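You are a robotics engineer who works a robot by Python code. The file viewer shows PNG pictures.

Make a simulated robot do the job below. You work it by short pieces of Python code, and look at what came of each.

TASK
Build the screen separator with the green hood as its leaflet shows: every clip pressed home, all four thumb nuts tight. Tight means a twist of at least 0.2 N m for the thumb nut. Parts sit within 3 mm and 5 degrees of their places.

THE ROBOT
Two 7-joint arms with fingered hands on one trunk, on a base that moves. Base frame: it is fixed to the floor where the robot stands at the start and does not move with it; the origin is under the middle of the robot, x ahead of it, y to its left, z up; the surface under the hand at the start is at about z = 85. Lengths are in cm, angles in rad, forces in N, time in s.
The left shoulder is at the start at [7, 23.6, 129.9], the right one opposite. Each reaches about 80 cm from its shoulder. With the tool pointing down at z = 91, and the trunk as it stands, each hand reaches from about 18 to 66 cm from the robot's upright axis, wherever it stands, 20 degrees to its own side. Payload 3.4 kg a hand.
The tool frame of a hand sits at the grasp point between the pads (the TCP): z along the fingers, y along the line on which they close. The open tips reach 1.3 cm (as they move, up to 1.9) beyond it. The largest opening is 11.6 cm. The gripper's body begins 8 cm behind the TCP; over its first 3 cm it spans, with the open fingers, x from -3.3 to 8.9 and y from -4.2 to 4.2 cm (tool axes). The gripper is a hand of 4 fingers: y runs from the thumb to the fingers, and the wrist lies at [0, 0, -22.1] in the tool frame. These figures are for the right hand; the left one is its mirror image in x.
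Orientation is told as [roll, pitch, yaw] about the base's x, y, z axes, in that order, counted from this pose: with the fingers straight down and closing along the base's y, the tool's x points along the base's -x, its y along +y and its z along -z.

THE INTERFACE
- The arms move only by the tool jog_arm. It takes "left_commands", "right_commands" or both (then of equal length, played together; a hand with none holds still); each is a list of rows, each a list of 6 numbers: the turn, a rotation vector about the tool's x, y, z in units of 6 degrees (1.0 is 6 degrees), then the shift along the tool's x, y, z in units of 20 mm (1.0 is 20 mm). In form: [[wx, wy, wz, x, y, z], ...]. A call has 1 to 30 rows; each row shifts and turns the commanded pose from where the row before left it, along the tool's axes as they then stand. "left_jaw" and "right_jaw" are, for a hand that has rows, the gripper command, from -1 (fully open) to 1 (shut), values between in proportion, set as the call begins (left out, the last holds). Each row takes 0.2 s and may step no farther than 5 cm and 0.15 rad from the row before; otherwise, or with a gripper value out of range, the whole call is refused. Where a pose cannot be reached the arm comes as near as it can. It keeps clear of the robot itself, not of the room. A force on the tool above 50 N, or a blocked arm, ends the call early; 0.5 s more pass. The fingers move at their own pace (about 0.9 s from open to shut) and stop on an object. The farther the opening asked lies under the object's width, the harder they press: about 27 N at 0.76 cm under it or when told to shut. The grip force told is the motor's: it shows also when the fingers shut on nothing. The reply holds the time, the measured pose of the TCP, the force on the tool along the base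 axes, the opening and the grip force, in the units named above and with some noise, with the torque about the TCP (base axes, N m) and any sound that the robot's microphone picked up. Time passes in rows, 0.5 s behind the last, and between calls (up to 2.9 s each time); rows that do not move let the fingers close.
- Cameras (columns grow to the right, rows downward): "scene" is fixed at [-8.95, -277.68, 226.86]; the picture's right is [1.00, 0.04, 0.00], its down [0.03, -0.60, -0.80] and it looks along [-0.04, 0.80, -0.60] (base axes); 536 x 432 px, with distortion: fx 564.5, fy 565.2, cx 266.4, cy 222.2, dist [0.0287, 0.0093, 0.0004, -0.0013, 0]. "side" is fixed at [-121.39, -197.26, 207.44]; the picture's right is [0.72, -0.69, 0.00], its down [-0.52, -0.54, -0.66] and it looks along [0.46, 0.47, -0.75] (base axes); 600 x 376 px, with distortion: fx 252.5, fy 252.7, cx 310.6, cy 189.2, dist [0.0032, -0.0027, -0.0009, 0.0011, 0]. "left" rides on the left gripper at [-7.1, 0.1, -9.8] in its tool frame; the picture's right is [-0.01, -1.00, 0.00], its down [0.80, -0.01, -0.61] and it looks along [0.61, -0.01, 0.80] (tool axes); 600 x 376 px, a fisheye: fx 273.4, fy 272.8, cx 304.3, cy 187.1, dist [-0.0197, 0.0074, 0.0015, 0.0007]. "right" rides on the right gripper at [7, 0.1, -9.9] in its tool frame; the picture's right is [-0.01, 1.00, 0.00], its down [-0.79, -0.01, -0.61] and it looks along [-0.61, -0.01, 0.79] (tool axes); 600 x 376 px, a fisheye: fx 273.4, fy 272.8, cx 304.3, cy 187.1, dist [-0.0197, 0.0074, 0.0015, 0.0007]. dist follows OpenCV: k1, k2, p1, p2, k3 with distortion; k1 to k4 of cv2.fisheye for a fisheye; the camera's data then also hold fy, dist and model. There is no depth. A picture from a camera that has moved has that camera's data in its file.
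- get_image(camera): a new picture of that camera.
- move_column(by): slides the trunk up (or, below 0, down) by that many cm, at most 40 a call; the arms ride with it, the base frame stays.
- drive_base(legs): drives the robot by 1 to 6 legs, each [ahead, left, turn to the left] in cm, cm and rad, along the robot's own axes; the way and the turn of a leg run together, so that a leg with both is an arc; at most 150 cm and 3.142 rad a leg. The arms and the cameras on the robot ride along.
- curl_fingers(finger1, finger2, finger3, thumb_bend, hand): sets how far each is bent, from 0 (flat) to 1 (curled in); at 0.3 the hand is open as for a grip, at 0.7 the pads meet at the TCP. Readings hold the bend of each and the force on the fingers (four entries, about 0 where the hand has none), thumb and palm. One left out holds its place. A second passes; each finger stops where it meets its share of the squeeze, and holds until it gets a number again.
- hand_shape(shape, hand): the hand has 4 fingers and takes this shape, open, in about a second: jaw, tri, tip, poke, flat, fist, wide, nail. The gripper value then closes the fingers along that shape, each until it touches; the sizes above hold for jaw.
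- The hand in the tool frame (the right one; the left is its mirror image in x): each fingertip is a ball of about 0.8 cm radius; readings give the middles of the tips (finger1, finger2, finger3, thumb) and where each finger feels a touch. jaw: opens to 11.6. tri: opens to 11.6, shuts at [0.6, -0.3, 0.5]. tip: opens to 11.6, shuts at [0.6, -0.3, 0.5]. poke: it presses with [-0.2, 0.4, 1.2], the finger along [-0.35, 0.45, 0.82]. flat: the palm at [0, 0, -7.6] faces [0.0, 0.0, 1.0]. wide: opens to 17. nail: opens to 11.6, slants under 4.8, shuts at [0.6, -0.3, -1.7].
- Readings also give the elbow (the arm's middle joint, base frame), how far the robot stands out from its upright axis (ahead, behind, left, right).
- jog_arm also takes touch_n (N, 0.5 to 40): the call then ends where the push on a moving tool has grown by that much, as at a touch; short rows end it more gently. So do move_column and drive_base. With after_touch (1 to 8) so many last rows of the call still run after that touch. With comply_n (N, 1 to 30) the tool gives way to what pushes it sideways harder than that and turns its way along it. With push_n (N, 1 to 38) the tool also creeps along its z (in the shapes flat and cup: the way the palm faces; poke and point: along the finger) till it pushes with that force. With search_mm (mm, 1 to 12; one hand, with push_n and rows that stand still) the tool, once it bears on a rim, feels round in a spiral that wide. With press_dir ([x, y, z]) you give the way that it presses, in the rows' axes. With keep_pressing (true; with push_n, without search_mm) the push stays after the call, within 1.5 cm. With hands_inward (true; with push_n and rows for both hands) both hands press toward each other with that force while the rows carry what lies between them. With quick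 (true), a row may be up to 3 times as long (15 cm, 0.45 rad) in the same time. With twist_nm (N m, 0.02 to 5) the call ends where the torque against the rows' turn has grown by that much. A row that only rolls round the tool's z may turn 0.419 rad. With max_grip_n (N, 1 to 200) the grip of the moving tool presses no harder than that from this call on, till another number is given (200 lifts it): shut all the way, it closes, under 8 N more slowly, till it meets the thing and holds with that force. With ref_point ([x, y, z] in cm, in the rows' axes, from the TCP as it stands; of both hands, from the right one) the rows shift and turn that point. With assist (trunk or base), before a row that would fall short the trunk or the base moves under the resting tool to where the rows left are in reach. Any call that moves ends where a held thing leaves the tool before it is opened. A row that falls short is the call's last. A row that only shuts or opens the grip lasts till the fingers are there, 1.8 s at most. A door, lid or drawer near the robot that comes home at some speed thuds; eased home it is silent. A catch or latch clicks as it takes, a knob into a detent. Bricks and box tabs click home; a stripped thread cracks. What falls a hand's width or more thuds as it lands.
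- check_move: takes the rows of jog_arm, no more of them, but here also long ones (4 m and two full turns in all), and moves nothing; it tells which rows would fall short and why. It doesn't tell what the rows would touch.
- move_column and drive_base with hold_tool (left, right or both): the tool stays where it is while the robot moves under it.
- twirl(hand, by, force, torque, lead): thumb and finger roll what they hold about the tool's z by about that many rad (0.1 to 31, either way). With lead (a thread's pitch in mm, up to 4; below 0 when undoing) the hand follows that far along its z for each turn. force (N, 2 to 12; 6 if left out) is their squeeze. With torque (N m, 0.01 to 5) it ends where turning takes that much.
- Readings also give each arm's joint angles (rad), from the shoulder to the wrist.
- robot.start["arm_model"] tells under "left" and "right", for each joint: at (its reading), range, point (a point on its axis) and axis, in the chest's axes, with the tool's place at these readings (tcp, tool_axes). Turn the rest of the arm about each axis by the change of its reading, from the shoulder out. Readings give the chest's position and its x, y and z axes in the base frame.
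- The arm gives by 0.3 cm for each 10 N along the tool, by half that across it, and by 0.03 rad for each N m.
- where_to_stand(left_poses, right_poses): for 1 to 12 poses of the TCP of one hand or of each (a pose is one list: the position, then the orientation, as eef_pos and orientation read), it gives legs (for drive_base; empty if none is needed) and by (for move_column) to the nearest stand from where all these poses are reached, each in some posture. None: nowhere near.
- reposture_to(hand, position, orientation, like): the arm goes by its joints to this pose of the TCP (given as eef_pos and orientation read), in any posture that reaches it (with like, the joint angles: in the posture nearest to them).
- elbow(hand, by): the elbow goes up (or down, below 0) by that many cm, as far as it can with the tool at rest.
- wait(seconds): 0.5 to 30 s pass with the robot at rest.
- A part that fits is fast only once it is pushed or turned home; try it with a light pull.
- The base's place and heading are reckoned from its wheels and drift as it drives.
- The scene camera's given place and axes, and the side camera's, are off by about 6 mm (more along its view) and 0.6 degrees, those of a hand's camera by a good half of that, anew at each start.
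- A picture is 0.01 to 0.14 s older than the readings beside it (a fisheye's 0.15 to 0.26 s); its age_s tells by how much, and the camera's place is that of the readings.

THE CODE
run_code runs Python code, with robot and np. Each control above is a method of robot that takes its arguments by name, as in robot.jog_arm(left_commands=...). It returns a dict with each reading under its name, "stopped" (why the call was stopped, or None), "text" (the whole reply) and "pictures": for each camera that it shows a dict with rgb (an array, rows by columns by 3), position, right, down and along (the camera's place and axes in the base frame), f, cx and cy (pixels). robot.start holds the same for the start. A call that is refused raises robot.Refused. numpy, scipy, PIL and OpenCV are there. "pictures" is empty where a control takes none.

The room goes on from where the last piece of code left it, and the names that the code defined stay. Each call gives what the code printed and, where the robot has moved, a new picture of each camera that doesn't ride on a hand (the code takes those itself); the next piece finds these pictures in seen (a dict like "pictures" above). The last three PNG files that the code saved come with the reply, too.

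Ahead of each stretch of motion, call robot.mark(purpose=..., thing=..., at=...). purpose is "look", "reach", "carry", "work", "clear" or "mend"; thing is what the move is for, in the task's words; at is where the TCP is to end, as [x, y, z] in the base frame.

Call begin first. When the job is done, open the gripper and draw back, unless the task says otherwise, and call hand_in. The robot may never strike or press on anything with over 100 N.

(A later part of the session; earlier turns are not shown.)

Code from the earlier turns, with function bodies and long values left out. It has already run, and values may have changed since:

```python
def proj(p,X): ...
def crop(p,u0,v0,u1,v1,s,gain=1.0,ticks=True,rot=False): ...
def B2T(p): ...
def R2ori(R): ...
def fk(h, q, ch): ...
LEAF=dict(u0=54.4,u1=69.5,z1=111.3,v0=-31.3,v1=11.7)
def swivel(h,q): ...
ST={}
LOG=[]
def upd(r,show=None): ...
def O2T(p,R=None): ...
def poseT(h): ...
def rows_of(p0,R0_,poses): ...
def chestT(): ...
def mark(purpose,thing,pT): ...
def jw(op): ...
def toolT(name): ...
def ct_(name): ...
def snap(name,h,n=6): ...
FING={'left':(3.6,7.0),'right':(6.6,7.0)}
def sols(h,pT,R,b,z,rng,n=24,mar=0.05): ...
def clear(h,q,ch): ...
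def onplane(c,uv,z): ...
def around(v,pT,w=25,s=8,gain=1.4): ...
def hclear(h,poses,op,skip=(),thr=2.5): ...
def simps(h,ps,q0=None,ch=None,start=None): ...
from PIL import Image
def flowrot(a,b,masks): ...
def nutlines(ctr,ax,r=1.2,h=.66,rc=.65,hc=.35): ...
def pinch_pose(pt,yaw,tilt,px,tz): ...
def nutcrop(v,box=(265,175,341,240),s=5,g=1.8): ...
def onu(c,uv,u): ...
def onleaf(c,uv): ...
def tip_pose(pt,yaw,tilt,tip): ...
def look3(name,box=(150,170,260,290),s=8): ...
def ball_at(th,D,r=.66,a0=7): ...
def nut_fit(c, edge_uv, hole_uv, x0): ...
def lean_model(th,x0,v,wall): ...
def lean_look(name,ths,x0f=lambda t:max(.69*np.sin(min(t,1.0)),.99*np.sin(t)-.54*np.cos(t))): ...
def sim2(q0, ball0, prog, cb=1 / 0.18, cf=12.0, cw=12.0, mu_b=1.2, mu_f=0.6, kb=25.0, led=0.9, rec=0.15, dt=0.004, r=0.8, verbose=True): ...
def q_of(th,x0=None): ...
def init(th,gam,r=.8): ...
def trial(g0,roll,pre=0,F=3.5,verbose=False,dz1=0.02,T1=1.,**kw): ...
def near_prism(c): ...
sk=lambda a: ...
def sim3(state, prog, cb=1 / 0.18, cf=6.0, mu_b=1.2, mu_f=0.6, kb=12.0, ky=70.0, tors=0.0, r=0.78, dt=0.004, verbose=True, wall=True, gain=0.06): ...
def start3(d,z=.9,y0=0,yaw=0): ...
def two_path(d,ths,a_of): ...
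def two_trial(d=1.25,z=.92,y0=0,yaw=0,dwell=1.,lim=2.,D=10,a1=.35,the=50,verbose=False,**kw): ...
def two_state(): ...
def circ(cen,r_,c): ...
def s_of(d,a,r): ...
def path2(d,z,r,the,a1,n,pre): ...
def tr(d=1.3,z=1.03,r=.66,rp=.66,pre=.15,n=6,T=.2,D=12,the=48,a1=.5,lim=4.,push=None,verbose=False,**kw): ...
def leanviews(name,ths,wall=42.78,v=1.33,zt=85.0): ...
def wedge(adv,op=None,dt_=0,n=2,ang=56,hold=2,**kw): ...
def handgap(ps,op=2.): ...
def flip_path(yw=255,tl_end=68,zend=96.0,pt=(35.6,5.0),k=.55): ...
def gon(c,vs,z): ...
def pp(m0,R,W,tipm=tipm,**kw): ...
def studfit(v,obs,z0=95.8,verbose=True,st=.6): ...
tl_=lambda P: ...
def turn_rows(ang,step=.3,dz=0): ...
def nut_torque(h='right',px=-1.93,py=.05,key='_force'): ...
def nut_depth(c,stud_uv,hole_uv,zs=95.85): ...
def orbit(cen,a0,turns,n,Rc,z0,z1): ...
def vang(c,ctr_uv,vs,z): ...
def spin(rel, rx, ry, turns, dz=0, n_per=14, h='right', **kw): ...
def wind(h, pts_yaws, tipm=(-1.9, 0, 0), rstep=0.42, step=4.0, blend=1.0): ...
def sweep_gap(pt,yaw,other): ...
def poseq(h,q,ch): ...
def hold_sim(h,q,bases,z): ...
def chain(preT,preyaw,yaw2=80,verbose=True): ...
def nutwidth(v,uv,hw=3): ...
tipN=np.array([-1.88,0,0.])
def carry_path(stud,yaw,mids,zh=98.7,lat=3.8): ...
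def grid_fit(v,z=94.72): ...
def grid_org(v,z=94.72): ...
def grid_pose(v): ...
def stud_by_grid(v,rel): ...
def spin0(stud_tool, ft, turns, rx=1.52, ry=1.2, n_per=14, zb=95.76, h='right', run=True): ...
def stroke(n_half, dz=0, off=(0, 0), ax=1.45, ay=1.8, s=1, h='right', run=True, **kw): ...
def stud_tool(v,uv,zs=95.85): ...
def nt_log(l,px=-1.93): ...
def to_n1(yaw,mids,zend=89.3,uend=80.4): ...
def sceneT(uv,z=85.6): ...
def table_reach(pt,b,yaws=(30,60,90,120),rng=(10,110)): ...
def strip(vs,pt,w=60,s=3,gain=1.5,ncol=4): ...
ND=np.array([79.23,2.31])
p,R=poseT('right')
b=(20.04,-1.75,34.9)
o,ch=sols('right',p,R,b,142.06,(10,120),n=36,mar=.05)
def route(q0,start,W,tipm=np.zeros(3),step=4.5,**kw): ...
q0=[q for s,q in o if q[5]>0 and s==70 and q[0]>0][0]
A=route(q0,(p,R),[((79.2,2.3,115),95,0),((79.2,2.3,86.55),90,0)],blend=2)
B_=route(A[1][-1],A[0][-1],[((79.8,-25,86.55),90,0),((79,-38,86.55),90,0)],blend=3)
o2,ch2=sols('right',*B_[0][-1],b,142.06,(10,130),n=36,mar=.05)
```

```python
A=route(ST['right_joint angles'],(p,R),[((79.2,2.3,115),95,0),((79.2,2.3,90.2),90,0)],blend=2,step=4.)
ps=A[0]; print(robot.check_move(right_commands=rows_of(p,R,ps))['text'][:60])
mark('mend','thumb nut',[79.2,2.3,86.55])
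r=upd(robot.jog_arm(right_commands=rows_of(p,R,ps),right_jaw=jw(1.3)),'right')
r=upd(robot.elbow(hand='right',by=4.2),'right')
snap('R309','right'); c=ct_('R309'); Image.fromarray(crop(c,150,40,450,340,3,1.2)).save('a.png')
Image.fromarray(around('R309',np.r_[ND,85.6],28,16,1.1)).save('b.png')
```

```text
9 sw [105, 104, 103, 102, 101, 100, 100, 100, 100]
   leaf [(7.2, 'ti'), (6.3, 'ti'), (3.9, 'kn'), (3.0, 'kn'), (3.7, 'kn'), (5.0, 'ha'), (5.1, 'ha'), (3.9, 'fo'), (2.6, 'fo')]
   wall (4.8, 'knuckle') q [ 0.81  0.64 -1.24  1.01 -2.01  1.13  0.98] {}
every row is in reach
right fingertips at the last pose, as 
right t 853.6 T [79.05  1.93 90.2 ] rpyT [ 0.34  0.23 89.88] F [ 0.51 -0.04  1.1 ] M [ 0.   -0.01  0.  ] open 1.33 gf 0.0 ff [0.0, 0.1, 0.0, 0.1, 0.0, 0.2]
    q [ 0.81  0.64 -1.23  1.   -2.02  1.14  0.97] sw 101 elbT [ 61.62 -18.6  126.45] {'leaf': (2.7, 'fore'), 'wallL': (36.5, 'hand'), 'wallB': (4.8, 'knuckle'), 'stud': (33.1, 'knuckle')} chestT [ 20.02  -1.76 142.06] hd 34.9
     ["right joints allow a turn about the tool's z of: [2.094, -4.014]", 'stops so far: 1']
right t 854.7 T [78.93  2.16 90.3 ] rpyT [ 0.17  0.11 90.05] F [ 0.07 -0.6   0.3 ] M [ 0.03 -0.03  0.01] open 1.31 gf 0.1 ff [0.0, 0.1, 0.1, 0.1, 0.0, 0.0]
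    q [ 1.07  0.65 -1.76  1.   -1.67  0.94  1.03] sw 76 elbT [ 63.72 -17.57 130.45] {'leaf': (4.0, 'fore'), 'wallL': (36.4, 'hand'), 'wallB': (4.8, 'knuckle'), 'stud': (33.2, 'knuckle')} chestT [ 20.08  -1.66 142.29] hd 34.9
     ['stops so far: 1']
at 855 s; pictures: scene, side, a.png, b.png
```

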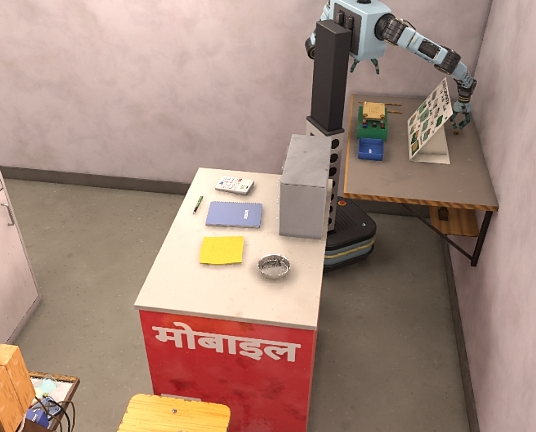

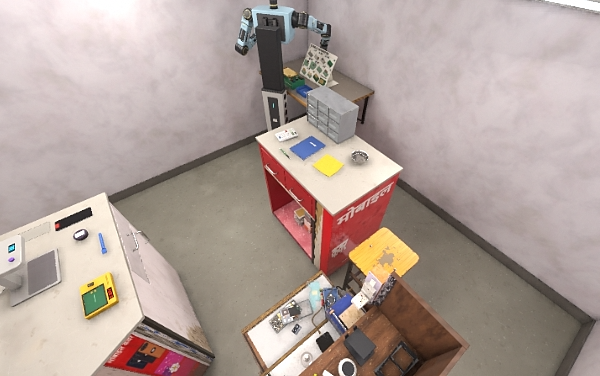

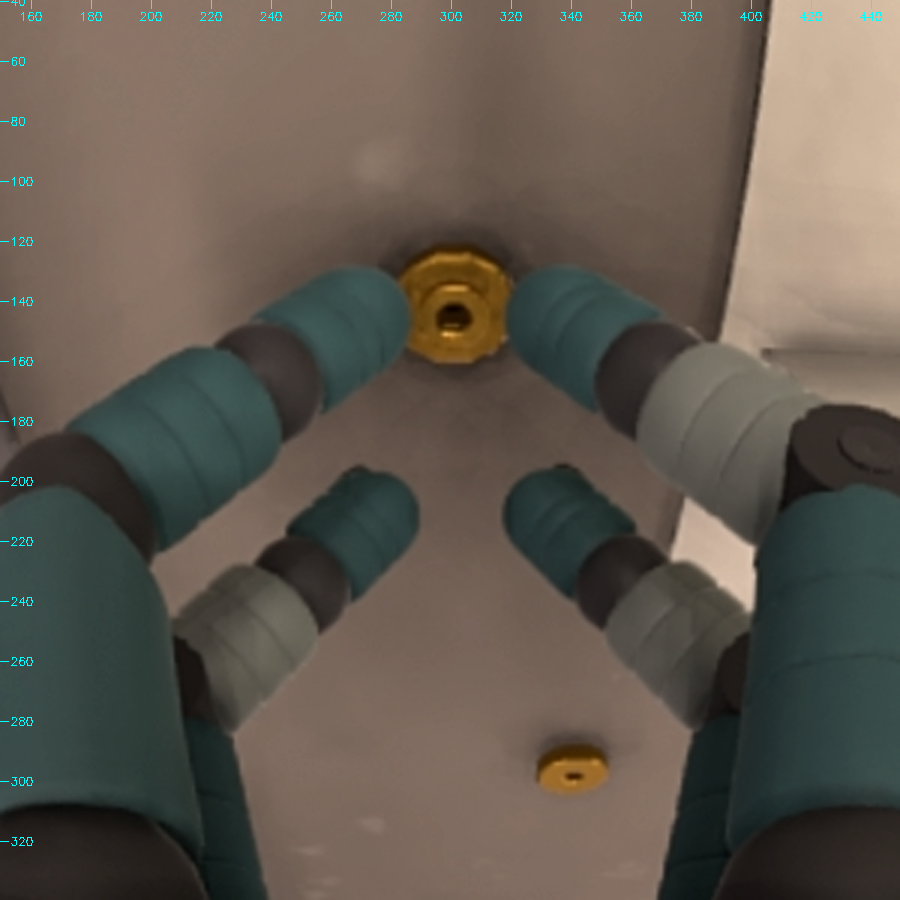

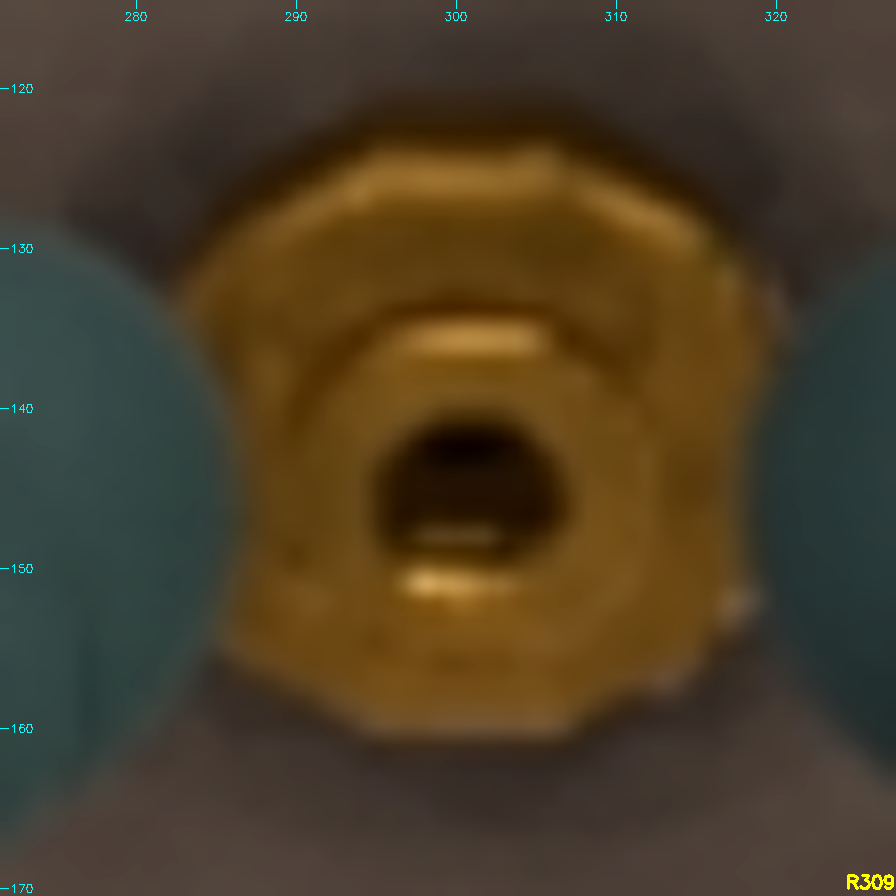

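```python
nt=stud_tool('R309',(300.5,145.2),85.92); print(nt)
p,R=poseT('right'); n0=p+R@nt; print(n0)
D=route(ST['right_joint angles'],(p,R),[((n0[0],n0[1],88.5),90,0),((n0[0],n0[1],86.5),90,0)],blend=.5,step=1.6)
B_=route(D[1][-1],D[0][-1],[((79.8,-25,86.52),90,0),((79,-38,86.52),90,0)],blend=3,step=3.6)
print(robot.check_move(right_commands=rows_of(p,R,D[0]+B_[0]))['text'][:60])
r=upd(robot.jog_arm(right_commands=rows_of(p,R,D[0])),'right')
snap('R310','right'); c=ct_('R310'); Image.fromarray(crop(c,220,110,380,260,6,1.3)).save('a.png')
```

```text
[-0.2  -0.14  4.34]
[79.05  2.35 85.96]
4 sw [76, 76, 76, 76]
   leaf [(3.6, 'fo'), (2.7, 'fo'), (1.8, 'fo'), (1.4, 'fo')]
   wall (4.6, 'knuckle') q [ 0.98  0.52 -1.74  0.76 -1.62  0.88  0.91] {'table': 0.17}
13 sw [75, 72, 70, 67, 64, 61, 59, 55, 52, 49, 46, 43, 42]
   leaf [(1.5, 'fo'), (1.8, 'fo'), (1.9, 'fo'), (2.1, 'fo'), (2.1, 'fo'), (2.2, 'fo'), (2.2, 'fo'), (2.2, 'fo'), (2.1, 'fo'), (1.9, 'fo'), (2.2, 'fo'), (3.3, 'fo'), (4.0, 'fo')]
   wall (4.0, 'knuckle') q [ 0.54  1.16 -1.54  0.7  -0.97  0.71 -0.14] {'table': 0.17}
every row is in reach
right fingertips at the last pose, as 
right t 856.0 T [79.17  2.21 86.4 ] rpyT [ 0.17  0.11 90.05] F [0.82 0.71 1.1 ] M [0.03 0.01 0.02] open 1.31 gf 0.0 ff [0.0, 0.0, 0.0, 0.0, 0.0, 0.0]
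    q [ 0.98  0.52 -1.73  0.75 -1.62  0.89  0.9 ] sw 77 elbT [ 62.34 -14.47 127.78] {'leaf': (1.3, 'fore'), 'wallL': (36.2, 'hand'), 'wallB': (4.6, 'knuckle'), 'stud': (33.3, 'knuckle')} chestT [ 20.06  -1.68 142.29] hd 34.9
     ["right joints allow a turn about the tool's z of: [2.094, -3.84]", 'stops so far: 1']
at 856 s; pictures: scene, side, a.png
```

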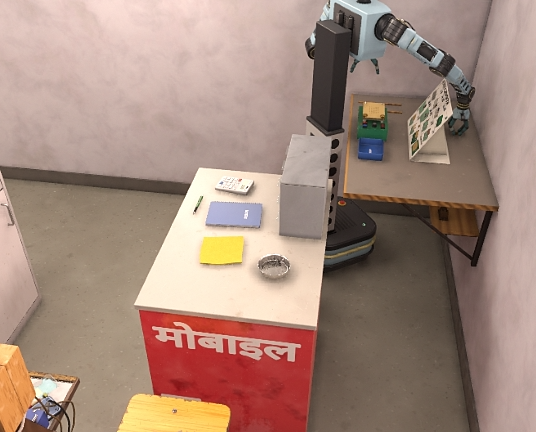

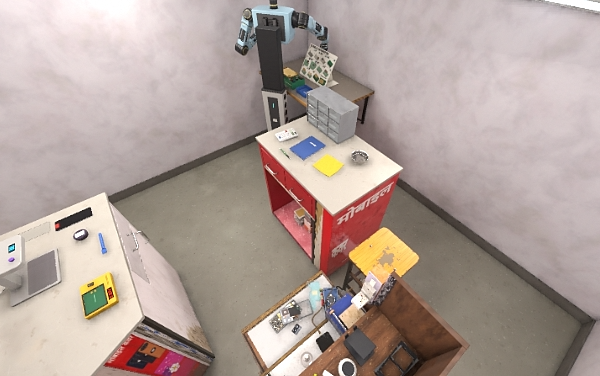

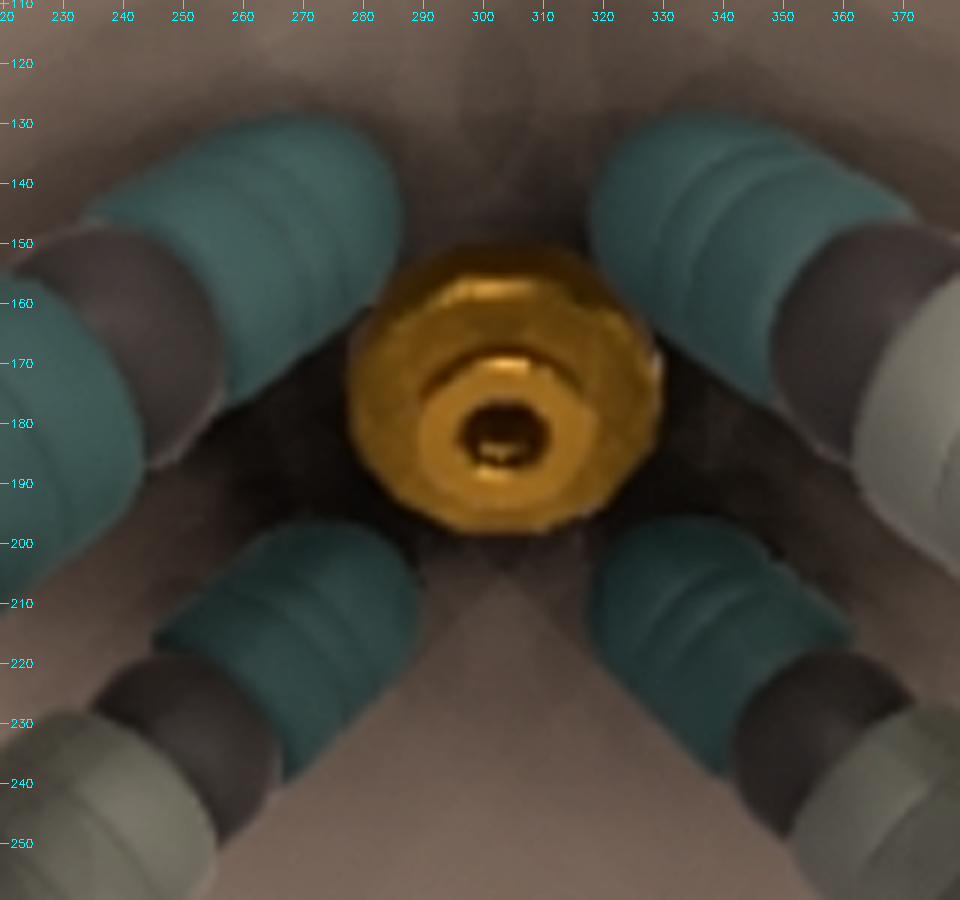

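```python
p,R=poseT('right')
B_=route(ST['right_joint angles'],(p,R),[((79.8,-25,p[2]+.1),90,0),((79,-38,p[2]+.12),90,0)],blend=3,step=3.6)
mark('mend','thumb nut',B_[0][-1][0])
r=upd(robot.jog_arm(right_commands=rows_of(p,R,B_[0])),'right')
snap('R311','right'); c=ct_('R311'); Image.fromarray(crop(c,220,110,380,260,6,1.3)).save('a.png')
```

```text
13 sw [75, 73, 70, 67, 65, 62, 59, 56, 52, 49, 46, 43, 42]
   leaf [(1.5, 'fo'), (1.7, 'fo'), (1.9, 'fo'), (2.0, 'fo'), (2.1, 'fo'), (2.1, 'fo'), (2.1, 'fo'), (2.1, 'fo'), (2.0, 'fo'), (1.8, 'fo'), (2.2, 'fo'), (3.3, 'fo'), (4.0, 'fo')]
   wall (4.1, 'knuckle') q [ 0.54  1.17 -1.54  0.72 -0.98  0.7  -0.13] {'table': 0.07}
right t 859.1 T [ 78.96 -37.97  86.55] rpyT [ 0.11 -0.23 89.88] F [ 0.14 -0.29  1.2 ] M [0.02 0.   0.  ] open 1.31 gf 0.0 ff [0.0, 0.2, 0.2, 0.1, 0.1, 0.0]
    q [ 0.53  1.17 -1.53  0.72 -0.99  0.7  -0.12] sw 42 elbT [ 58.52 -32.99 131.11] {'leaf': (4.2, 'fore'), 'wallL': (54.5, 'upper'), 'wallB': (5.0, 'knuckle'), 'stud': (41.0, 'upper')} chestT [ 20.04  -1.99 142.38] hd 34.9
     ["right joints allow a turn about the tool's z of: [3.316, -2.793]", 'stops so far: 1']
at 859 s; pictures: scene, side, a.png
```

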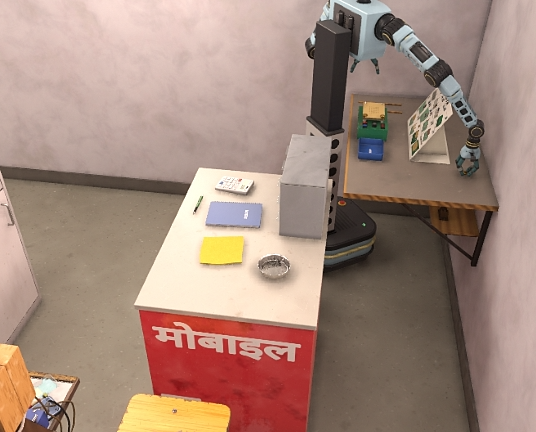

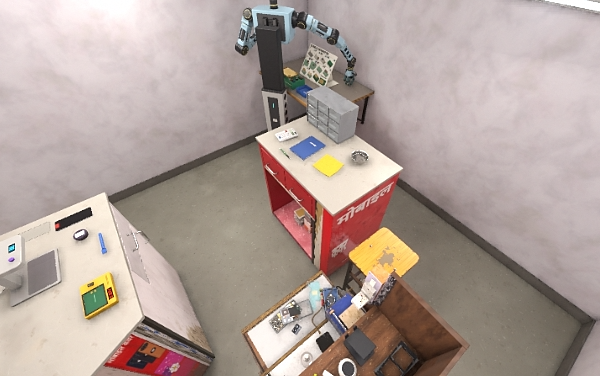

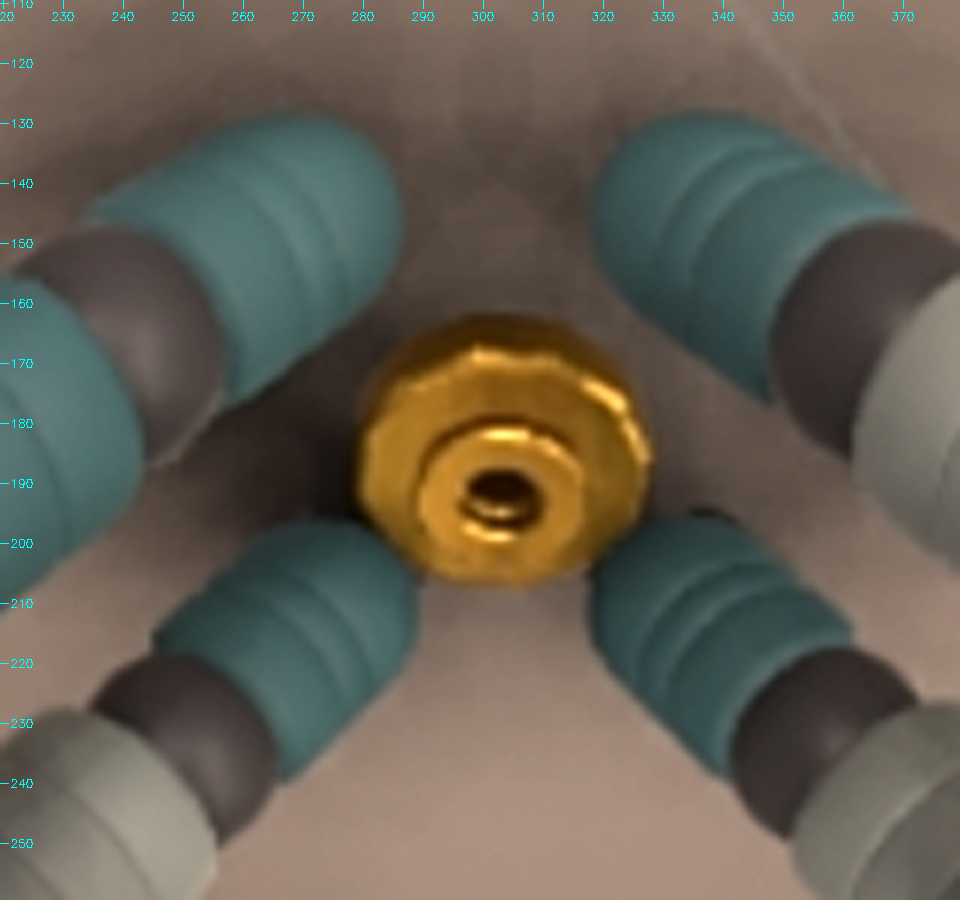

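```python
p,R=poseT('right'); ch=chestT(); b=(*B2T(ch[:3])[:2],34.9)
o2,ch2=sols('right',p,R,b,142.38,(10,150),n=36,mar=.05)
st0=(p+R@[1.3,0,0],R)
for s0 in (42,80,100,110,120):
    q1=ST['right_joint angles'] if s0==42 else [q for s,q in o2 if q[5]>0 and s==s0 and q[1]<1.6][0]
    for W in ([((60,-38,86.6),95,0),((50,-38.5,86.65),125,0),((46.3,-34,86.65),170,0),((46,-26,86.7),180,0),((46,-8.5,86.7),180,0)],):
        ps=pp(p+R@[-.6,0,0],R,W,tipm=tipN,step=4.,rstep=.146,blend=2); qs=np.array(simps('right',ps,q0=q1,start=(p,R)))
        err=max(np.linalg.norm(poseq('right',q_,ch)[0]-a[0]) for q_,a in zip(qs,ps))
        print(s0,'err %.1f'%err,'maxstep %.2f'%np.abs(np.diff(qs,axis=0)).max(),'leaf',min(clear('right',q_,ch)['leaf'] for q_ in qs))
        for q_ in qs[::3]: print('     ',q_.round(2),round(swivel('right',q_)))
```

```text
42 err 8.3 maxstep 0.89 leaf (-2.8, 'cam')
      [ 0.48  1.24 -1.53  0.82 -0.96  0.65 -0.13] 38
      [ 0.36  1.5  -1.68  1.38 -1.14  0.28  0.11] 20
      [ 0.24  1.57 -1.77  1.62 -2.64  0.07  1.38] 3
      [ 0.24  1.59 -1.78  1.7  -2.64  0.11  0.96] 3
      [ 0.24  1.57 -1.78  1.71 -2.64  0.13  0.54] 3
      [ 0.24  1.5  -1.78  1.69 -2.64  0.17  0.21] 3
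      [ 0.24  1.32 -1.53  1.97 -2.64  0.7   0.21] 48
      [ 0.23  1.01 -1.44  2.02 -2.75  1.07  0.33] 104
80 err 3.5 maxstep 0.71 leaf (-1.7, 'cam')
      [-0.04  1.09 -0.5   0.8  -1.58  0.86 -0.05] 73
      [-0.69  1.42 -0.48  1.37 -1.39  0.4   0.21] 32
      [-0.96  1.55 -0.56  1.62 -2.39  0.08  1.11] 5
      [-1.03  1.39 -0.46  1.62 -2.64  0.16  0.8 ] 7
      [-1.03  1.32 -0.4   1.7  -2.64  0.29  0.32] 14
      [-1.03  1.14 -0.24  1.86 -2.64  0.57 -0.18] 37
      [-0.76  0.99 -0.44  2.06 -2.82  0.95 -0.12] 82
      [-0.33  0.83 -0.77  2.01 -2.84  1.18 -0.03] 129
100 err 0.1 maxstep 0.54 leaf (1.4, 'cam')
      [-0.12  0.95 -0.09  0.8  -1.91  1.   -0.08] 94
      [-0.86  1.    0.18  1.37 -1.88  0.78  0.16] 69
      [-1.13  0.74  0.38  1.62 -2.1   0.77 -0.05] 68
      [-1.13  0.39  0.51  1.74 -2.29  0.88 -0.63] 79
      [-1.13  0.32  0.48  1.83 -2.4   0.91 -0.98] 82
      [-1.1   0.25  0.35  1.97 -2.62  0.97 -1.14] 88
      [-0.87  0.77 -0.24  2.06 -2.84  1.01 -0.36] 97
      [-0.33  0.84 -0.78  2.01 -2.84  1.18 -0.03] 128
110 err 0.1 maxstep 0.54 leaf (1.4, 'cam')
      [-0.12  0.87  0.08  0.8  -2.06  1.06 -0.11] 105
      [-0.79  0.81  0.33  1.37 -2.05  0.94  0.08] 86
      [-1.11  0.7   0.4   1.62 -2.12  0.79 -0.07] 71
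      [-1.13  0.4   0.51  1.74 -2.29  0.88 -0.62] 79
      [-1.13  0.32  0.47  1.83 -2.4   0.91 -0.98] 81
      [-1.1   0.26  0.35  1.97 -2.62  0.97 -1.14] 88
      [-0.87  0.78 -0.25  2.06 -2.84  1.01 -0.35] 96
      [-0.32  0.84 -0.78  2.01 -2.84  1.18 -0.02] 128
120 err 0.0 maxstep 0.54 leaf (1.4, 'cam')
      [-0.1   0.79  0.24  0.8  -2.22  1.12 -0.15] 116
      [-0.7   0.66  0.46  1.37 -2.2   1.07 -0.02] 100
      [-1.01  0.53  0.5   1.62 -2.21  0.94 -0.2 ] 85
      [-1.13  0.39  0.51  1.74 -2.29  0.88 -0.63] 79
      [-1.13  0.31  0.48  1.83 -2.4   0.91 -0.98] 82
      [-1.1   0.26  0.35  1.97 -2.62  0.96 -1.13] 88
      [-0.87  0.78 -0.25  2.06 -2.84  1.   -0.35] 96
      [-0.32  0.84 -0.79  2.01 -2.84  1.18 -0.02] 128
at 859 s; pictures: none, as the robot has not moved
```

```python
LEAF['u0']=54.3; FING['right']=(1.45,5.55)
W=[((77,-40.2,86.55),55,0),((73,-40.5,86.56),22,0),((56,-40,86.6),15,0),((50.3,-39.5,86.62),20,0),((49.6,-38.5,86.62),65,0),((49.6,-30,86.64),90,0),((49.8,-12,86.66),90,0),((49.4,-9,86.66),125,0),((48.2,-8.2,86.66),160,0),((46.6,-8,86.66),180,0)]
for s0 in (42,80,100,110):
    q1=ST['right_joint angles'] if s0==42 else [q for s,q in o2 if q[5]>0 and s==s0 and q[1]<1.6][0]
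    ps=pp(p,R,W,tipm=np.zeros(3),step=4.,rstep=.146,blend=1.5); qs=np.array(simps('right',ps,q0=q1,start=(p,R)))
    err=max(np.linalg.norm(poseq('right',q_,ch)[0]-a[0]) for q_,a in zip(qs,ps))
    print(s0,len(ps),'err %.1f'%err,'maxstep %.2f'%np.abs(np.diff(qs,axis=0)).max(),'leaf',min(clear('right',q_,ch)['leaf'] for q_ in qs),[round(swivel('right',q_)) for q_ in qs[::3]],qs[-1].round(2),'minq1 %.2f'%qs[:,0].min())
for a in ps[::2]: print(a[0].round(1),round(np.degrees(R2ori(a[1])[2])),hclear('right',[a],1.3,skip=('nutA','nut3'),thr=2))
```

```text
42 39 err 6.3 maxstep 0.89 leaf (-1.3, 'knuckle') [42, 37, 32, 22, 5, 1, 7, 16, 37, 64, 66, 64, 63] [ 1.15  0.67 -2.55  2.03 -2.72  0.84  1.06] minq1 0.16
80 39 err 10.2 maxstep 1.98 leaf (-0.1, 'knuckle') [79, 75, 65, 40, 5, 3, 3, 11, 50, 111, 116, 117, 118] [-0.05  0.94 -1.14  2.02 -2.81  1.14  0.2 ] minq1 -0.99
100 39 err 0.1 maxstep 0.33 leaf (1.2, 'knuckle') [100, 98, 93, 83, 69, 80, 80, 82, 111, 126, 128, 127, 126] [-0.19  0.89 -0.97  2.02 -2.84  1.16  0.11] minq1 -1.13
110 39 err 0.1 maxstep 0.33 leaf (1.2, 'knuckle') [110, 109, 107, 101, 90, 80, 81, 82, 111, 126, 128, 127, 126] [-0.18  0.89 -0.98  2.02 -2.84  1.16  0.11] minq1 -1.13
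[ 78.7 -38.2  86.5] 86 {'table': 0.21}
[ 77.8 -39.3  86.5] 69 {'table': 0.22}
[ 76.7 -40.2  86.6] 53 {'table': 0.22}
[ 74.7 -40.4  86.6] 36 {'table': 0.23}
[ 71.9 -40.5  86.6] 22 {'table': 0.23}
[ 64.1 -40.2  86.6] 18 {'table': 0.25}
[ 56.2 -40.   86.6] 15 {'table': 0.27}
[ 50.2 -39.4  86.6] 24 {'table': 0.29}
[ 50.  -39.   86.6] 41 {'table': 0.29}
[ 49.7 -38.7  86.6] 57 {'table': 0.29}
[ 49.6 -35.6  86.6] 73 {'table': 0.3}
[ 49.6 -29.9  86.6] 90 {'leaf': 1.05, 'table': 0.31}
[ 49.7 -22.1  86.6] 90 {'leaf': 0.99, 'table': 0.32}
[ 49.8 -14.3  86.7] 90 {'leaf': 0.92, 'table': 0.33, 'hood': 0.95}
[ 49.7 -11.   86.7] 102 {'leaf': 0.76, 'table': 0.33, 'hood': 0.57}
[49.5 -9.6 86.7] 118 {'leaf': 0.87, 'table': 0.33, 'hood': 0.31}
[49.1 -8.8 86.7] 135 {'leaf': 1.51, 'table': 0.33, 'hood': 0.24}
[48.5 -8.4 86.7] 151 {'table': 0.33, 'hood': 0.39}
[47.6 -8.1 86.7] 168 {'table': 0.33, 'hood': 0.5}
[46.6 -8.  86.7] 180 {'table': 0.33, 'hood': 0.41, 'disp': 2.0}
at 859 s; pictures: none, as the robot has not moved
```

```python
r=upd(robot.elbow(hand='right',by=-6.7),'right')
p,R=poseT('right')
W=[((77,-40.2,p[2]),55,0),((73,-40.5,p[2]),22,0),((56,-40,p[2]+.03),15,0),((50.3,-39.5,p[2]+.05),20,0),((49.6,-38.7,p[2]+.05),65,0),((49.6,-36.5,p[2]+.05),90,0)]
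ps,qs=route(ST['right_joint angles'],(p,R),W,step=4.,blend=1.5)
cm=robot.check_move(right_commands=rows_of(p,R,ps)); print(cm['text'][:300])
if 'every row is in reach' in cm['text']:
    mark('mend','thumb nut',ps[-1][0])
    r=upd(robot.jog_arm(right_commands=rows_of(p,R,ps)),'right')
snap('R312','right'); c=ct_('R312'); Image.fromarray(crop(c,0,0,600,376,2,1.2)).save('a.png')
```

```text
right t 861.0 T [ 78.98 -37.94  86.49] rpyT [ 0.11 -0.11 89.88] F [-0.77 -1.1  -0.1 ] M [0.01 0.02 0.01] open 1.31 gf 0.2 ff [0.1, 0.1, 0.0, 0.0, 0.0, 0.0]
    q [ 0.    0.88 -0.03  0.72 -2.05  1.06 -0.1 ] sw 106 elbT [ 53.75 -33.   125.02] {'leaf': (2.8, 'fore'), 'wallL': (54.5, 'upper'), 'wallB': (5.3, 'knuckle'), 'stud': (36.1, 'elbow')} chestT [ 20.02  -1.95 142.31] hd 34.9
     ['stops so far: 1']
24 sw [105, 105, 105, 104, 104, 103, 102, 101, 100, 96, 92, 88, 84, 78, 80, 81, 81, 81, 81, 81, 81, 82, 82, 82]
   leaf [(3.0, 'fo'), (3.4, 'fo'), (3.8, 'fo'), (4.3, 'fo'), (4.7, 'fo'), (5.1, 'fo'), (5.4, 'fo'), (5.7, 'fo'), (6.1, 'fo'), (6.1, 'wr'), (5.7, 'kn'), (4.4, 'kn'), (3.8, 'kn'), (4.5, 'kn'), (6.3, 'kn'), (6.9, 'kn'), (7.0, 'ti'), (7.1, 'ti'), (7.2, 'ti'), (7.4, 'ti'), (6.7, 'ti'), (5.8, 'kn'), (4.6, 'kn'), (4.1, 'kn')]
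   wall (5.4, 'knuckle') q [-1.13  0.32  0.49  1.82 -2.39  0.91  0.15] {'table': 0.15}
every row is in reach
right fingertips at the last pose, as now bent (base frame): [[43.1, -43.4, 86.1], [43.5, -39.6, 86.0], [46.5, -40.0, 86.0], [46.0, -43.7, 86.0]]
right t 867.0 T [ 49.62 -36.56  86.4 ] rpyT [-0.34  0.   90.11] F [-0.42 -0.66  1.2 ] M [ 0.04 -0.    0.01] open 1.31 gf 0.0 ff [0.0, 0.6, 0.1, 0.0, 0.1, 0.0]
    q [-1.06  0.23  0.54  1.8  -2.43  0.96  0.06] sw 89 elbT [ 25.71 -36.08 127.49] {'leaf': (4.1, 'knuckle'), 'wallL': (54.5, 'upper'), 'wallB': (34.7, 'knuckle'), 'stud': (28.4, 'hand')} chestT [ 19.87  -1.95 142.49] hd 34.9
     ['right_touch: [-, [-1.87, 1.57, 1.43], -, -]', "right joints allow a turn about the tool's z of: [1.92, -3.142]", 'stops so far: 1']
at 867 s; pictures: scene, side, a.png
```

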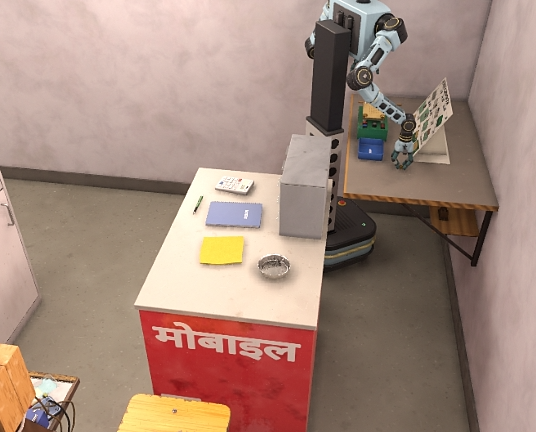

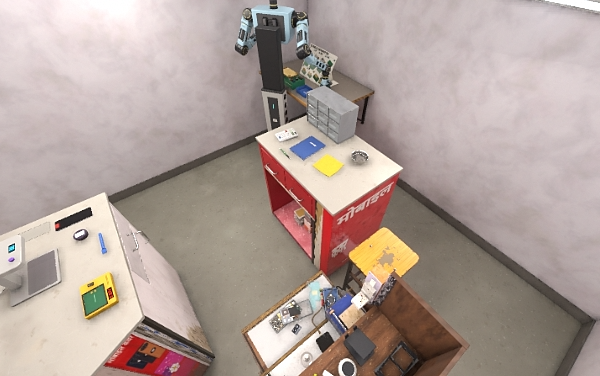

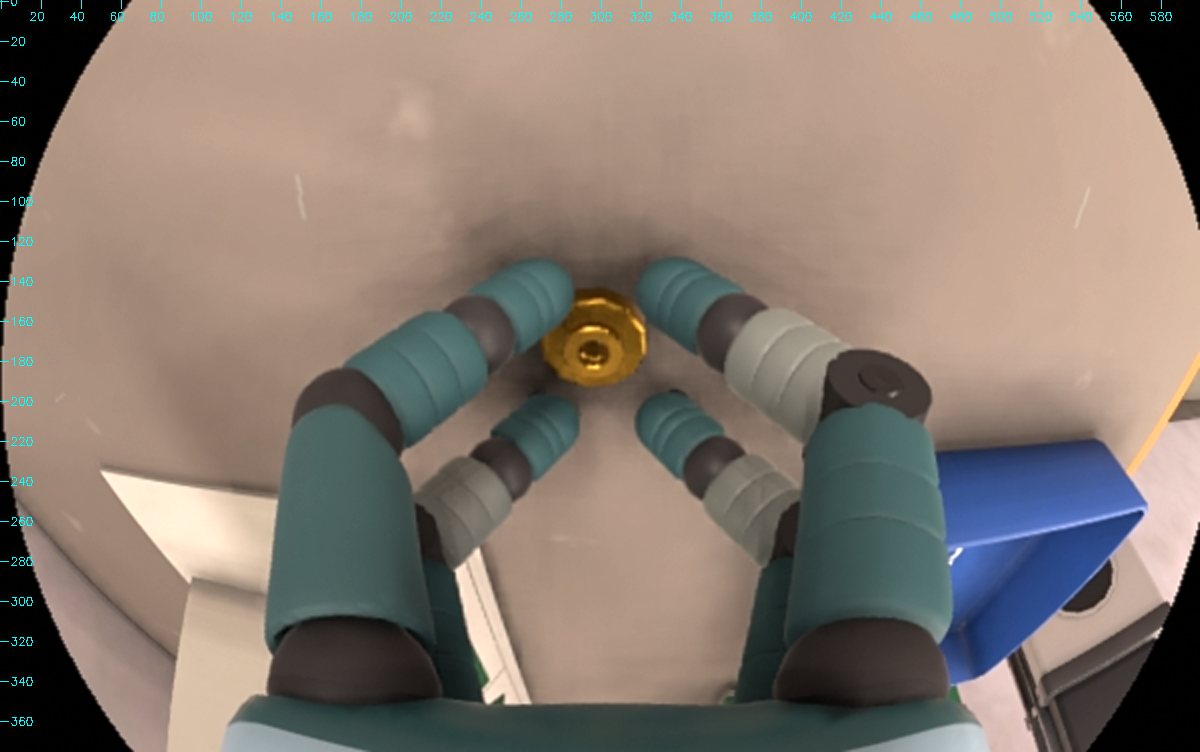

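```python
print([onplane(c,uv,85.0).round(1) for uv in ((240,276),(252,312),(264,349))])
p,R=poseT('right'); z=86.58
W=[((49.55,-30,z),90,0),((49.7,-12.5,z),90,0),((49.6,-9.3,z),125,0),((48.5,-8.2,z),160,0),((46.7,-8,z),180,0)]
ps,qs=route(ST['right_joint angles'],(p,R),W,step=3.5,blend=1.5)
cm=robot.check_move(right_commands=rows_of(p,R,ps)); print(cm['text'][:300])
```

```text
[array([ 54.2, -27.5,  85. ]), array([ 54.3, -21.5,  85. ]), array([ 54.6, -10.7,  85. ])]
19 sw [91, 97, 105, 116, 119, 114, 120, 124, 125, 126, 127, 127, 126, 126, 126, 125, 126, 127, 126]
   leaf [(2.8, 'kn'), (1.7, 'kn'), (1.7, 'kn'), (1.7, 'kn'), (1.7, 'kn'), (1.7, 'kn'), (1.6, 'kn'), (1.5, 'kn'), (1.4, 'kn'), (1.3, 'kn'), (1.4, 'kn'), (1.6, 'kn'), (2.0, 'kn'), (2.4, 'ca'), (2.0, 'ca'), (1.8, 'ca'), (2.1, 'ca'), (2.6, 'ca'), (2.9, 'ca')]
   wall (30.8, 'cam') q [-0.19  0.89 -0.97  2.01 -2.84  1.16  0.11] {'leaf': 0.72, 'table': 0.11, 'hood': 0.51}
every row is in reach
right fingertips at the last pose, as now bent (base frame): [[47.2, -14.6, 86.2], [43.4, -14.2, 86.1], [43.8, -11.2, 86.1], [47.6, -11.7, 86.1]]
at 867 s; pictures: scene, side
```

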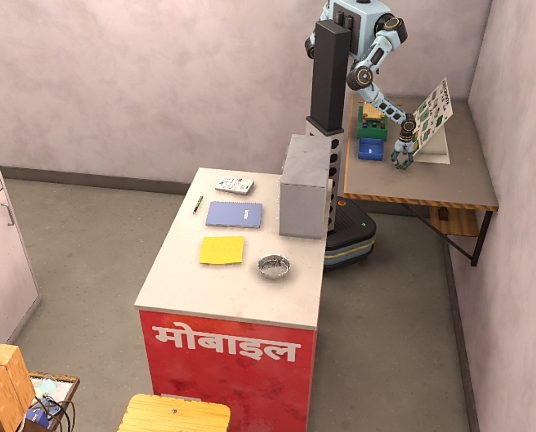

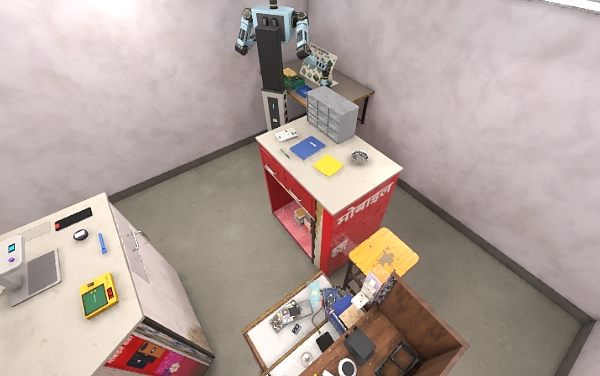

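```python
W[-1]=((46.55,-8,z),180,0)
ps,qs=route(ST['right_joint angles'],(p,R),W,step=3.5,blend=1.5)
mark('mend','thumb nut',ps[-1][0])
r=upd(robot.jog_arm(right_commands=rows_of(p,R,ps)),'right')
snap('R313','right'); c=ct_('R313'); Image.fromarray(crop(c,0,0,600,376,2,1.3)).save('a.png'); Image.fromarray(crop(c,220,130,380,290,6,1.6)).save('b.png')
```

```text
19 sw [91, 97, 105, 116, 119, 114, 120, 124, 125, 126, 127, 127, 126, 126, 126, 125, 126, 126, 125]
   leaf [(2.8, 'kn'), (1.7, 'kn'), (1.7, 'kn'), (1.7, 'kn'), (1.7, 'kn'), (1.7, 'kn'), (1.6, 'kn'), (1.5, 'kn'), (1.4, 'kn'), (1.3, 'kn'), (1.4, 'kn'), (1.6, 'kn'), (2.0, 'kn'), (2.4, 'ca'), (2.0, 'ca'), (1.8, 'ca'), (2.2, 'ca'), (2.7, 'ca'), (3.0, 'ca')]
   wall (30.8, 'cam') q [-0.17  0.89 -1.    2.01 -2.84  1.16  0.12] {'leaf': 0.72, 'table': 0.11, 'hood': 0.36, 'disp': 1.95}
right t 871.1 T [46.71 -7.91 86.52] rpyT [  0.29  -0.11 179.77] F [ 0.17 -0.58  0.9 ] M [ 0.   -0.01  0.  ] open 1.3 gf 0.1 ff [0.7, 0.0, 0.0, 0.0, 0.3, 0.0]
    q [-0.26  0.85 -0.89  2.02 -2.86  1.19  0.05] sw 130 elbT [ 47.27 -34.67 122.27] {'leaf': (2.9, 'cam'), 'wallL': (45.1, 'knuckle'), 'wallB': (31.9, 'cam'), 'stud': (2.7, 'hand')} chestT [ 19.95  -1.84 142.35] hd 34.9
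     ['right_touch: [[1.46, 0.97, 0.93], -, -, -]', "right joints allow a turn about the tool's z of: [2.967, -4.014]", 'stops so far: 1']
at 871 s; pictures: scene, side, a.png, b.png
```

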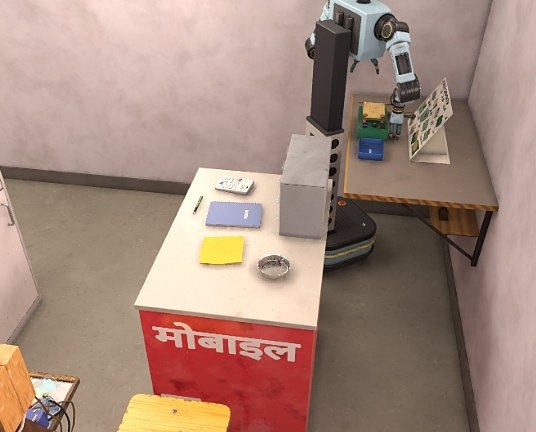

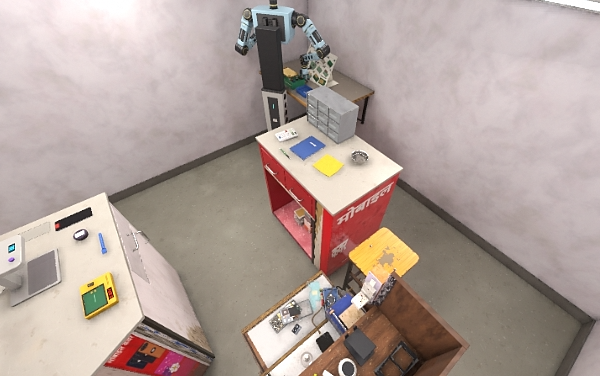

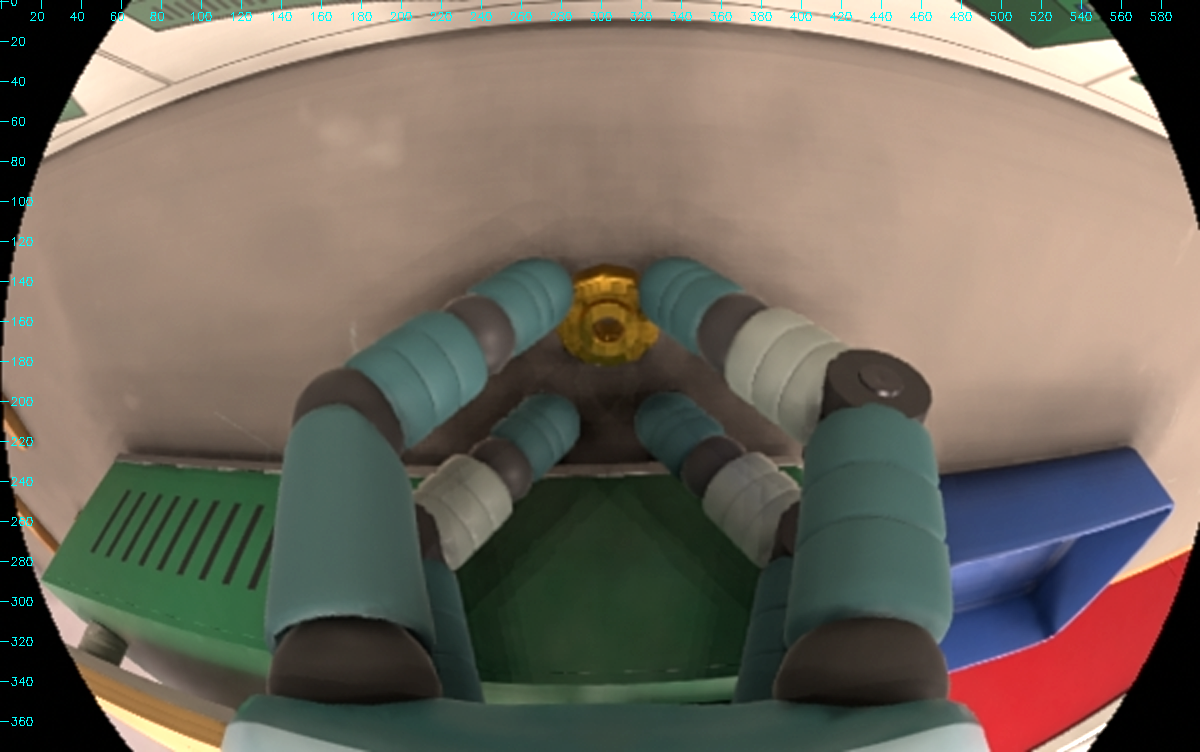

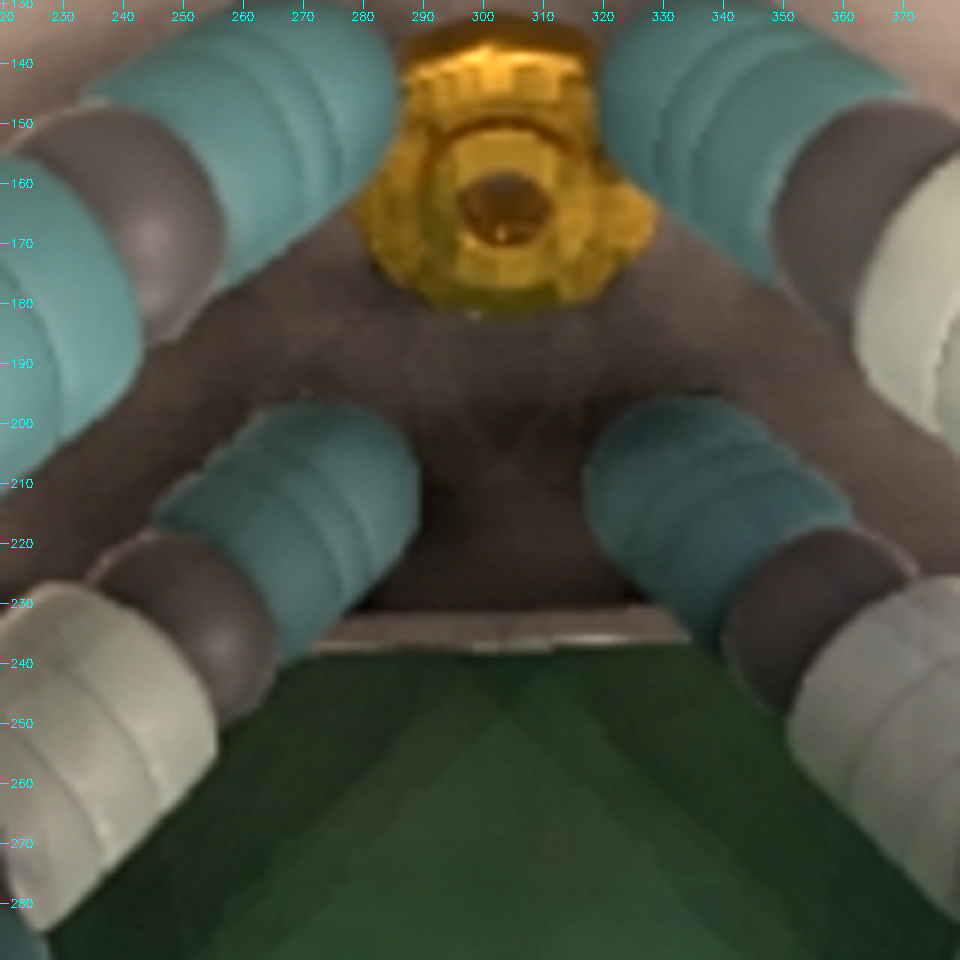

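```python
def edge_rows(v,col,r0,r1):
    im=ct_(v)['rgb'].astype(float); g=im[r0:r1,col-4:col+5].mean(1); red=g[:,0]; d=np.gradient(red)
    i=int(np.argmax(d)); j=i+int(np.argmin(d[i:i+12]))
    sub=lambda k,s:k+.5*(d[k-1]-d[k+1])/(d[k-1]-2*d[k]+d[k+1])
    return r0+sub(i,1),r0+sub(j,-1)
for v,col,r0,r1 in (('R222',340,238,266),('R224',330,228,256),('R216',345,230,256),('R213',345,215,245),('R313',302,220,246)):
    a,b_=edge_rows(v,col,r0,r1); cc=ct_(v); print(v,round(a,1),round(b_,1),onplane(cc,(col,a),85.2).round(2),onplane(cc,(col,b_),85.8).round(2))
print(onplane(c,(302.5,164.3),86.0))
for v,uv in (('R224',(302.5,223.5)),('R222',(303.5,240.3))): print(v,onplane(ct_(v),uv,86.0))
for i in range(286,302):
    l=LOG[i]; print(i,np.round(O2T(l['right_eef_pos']),2),round(np.degrees(l['right_orientation'][1]),1),l['right_opening'])
```

```text
R222 250.5 255.9 [42.65 -0.86 85.2 ] [42.77 -0.79 85.8 ]
R224 242.1 248.1 [42.59 -0.22 85.2 ] [42.66 -0.17 85.8 ]
R216 243.1 245.6 [42.34 -1.32 85.2 ] [42.64 -1.22 85.8 ]
R213 226.0 228.8 [42.28 -0.68 85.2 ] [42.63 -0.59 85.8 ]
R313 231.8 238.2 [42.5  -7.81 85.2 ] [42.61 -7.81 85.8 ]
[47.61 -7.9  86.  ]
R224 [44.58  1.36 86.  ]
R222 [44.2   1.33 86.  ]
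286 [47.58  1.72 86.79] 8.0 1.39
287 [47.39  1.61 86.75] 8.0 0.82
288 [46.79  1.65 86.78] 8.0 0.85
289 [47.25  1.73 86.79] 9.1 0.02
290 [46.83  1.7  87.39] -11.1 0.02
291 [46.47  1.75 87.55] -15.1 0.02
292 [46.43  1.71 87.5 ] -15.1 0.02
293 [46.41  1.59 87.49] -15.1 0.02
294 [46.13  1.68 87.24] -15.1 0.62
295 [46.04  1.67 87.4 ] -15.1 0.57
296 [46.14  1.6  87.05] -15.1 1.09
297 [45.87  1.72 86.89] -15.0 1.42
298 [45.58  1.58 86.96] -2.7 1.29
299 [45.58  1.57 86.94] -1.6 1.64
300 [45.51  1.6  86.78] -1.4 1.98
301 [45.42  1.6  86.65] -1.4 0.36
at 871 s; pictures: none, as the robot has not moved
```

```python
g=c['rgb'][330:352,298:307].astype(float).mean(1).sum(1); print(g.round(0))
for v,col in (('R313',302),('R224',302),('R222',302),('R216',302),('R226',302),('R232',302)):
    cc=ct_(v); print(v,[(z_,[round(float(x),1) for x in proj(cc,np.array([u_,toolT(v)[0][1],z_]))][1]) for u_,z_ in ((43.0,92.03),(43.0,85.0),(43.0,85.5),(43.0,86.0))])
print(onplane(c,(302,341),92.03))
Image.fromarray(np.hstack([crop(ct_(v),240,150,370,376,3,2.0) for v in ('R313','R224','R226','R232')])).save('a.png')
cl=ct_('R308'); Image.fromarray(crop(cl,455,30,575,190,6,1.6)).save('b.png')
```

```text
[111. 112. 112. 111. 113. 114. 111. 110. 110. 111. 109. 118. 172. 226. 224. 217. 213. 212. 208. 203. 199. 172.]
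R313 [(92.03, 342.0), (85.0, 223.3), (85.5, 229.6), (86.0, 236.2)]
R224 [(92.03, 344.4), (85.0, 234.9), (85.5, 240.5), (86.0, 246.4)]
R222 [(92.03, 351.6), (85.0, 244.6), (85.5, 250.3), (86.0, 256.1)]
R216 [(92.03, 324.2), (85.0, 234.1), (85.5, 238.9), (86.0, 243.9)]
R226 [(92.03, 309.1), (85.0, 193.2), (85.5, 199.9), (86.0, 206.9)]
R232 [(92.03, 321.8), (85.0, 204.1), (85.5, 210.3), (86.0, 216.8)]
[43.13 -7.78 92.03]
at 871 s; pictures: a.png, b.png
```

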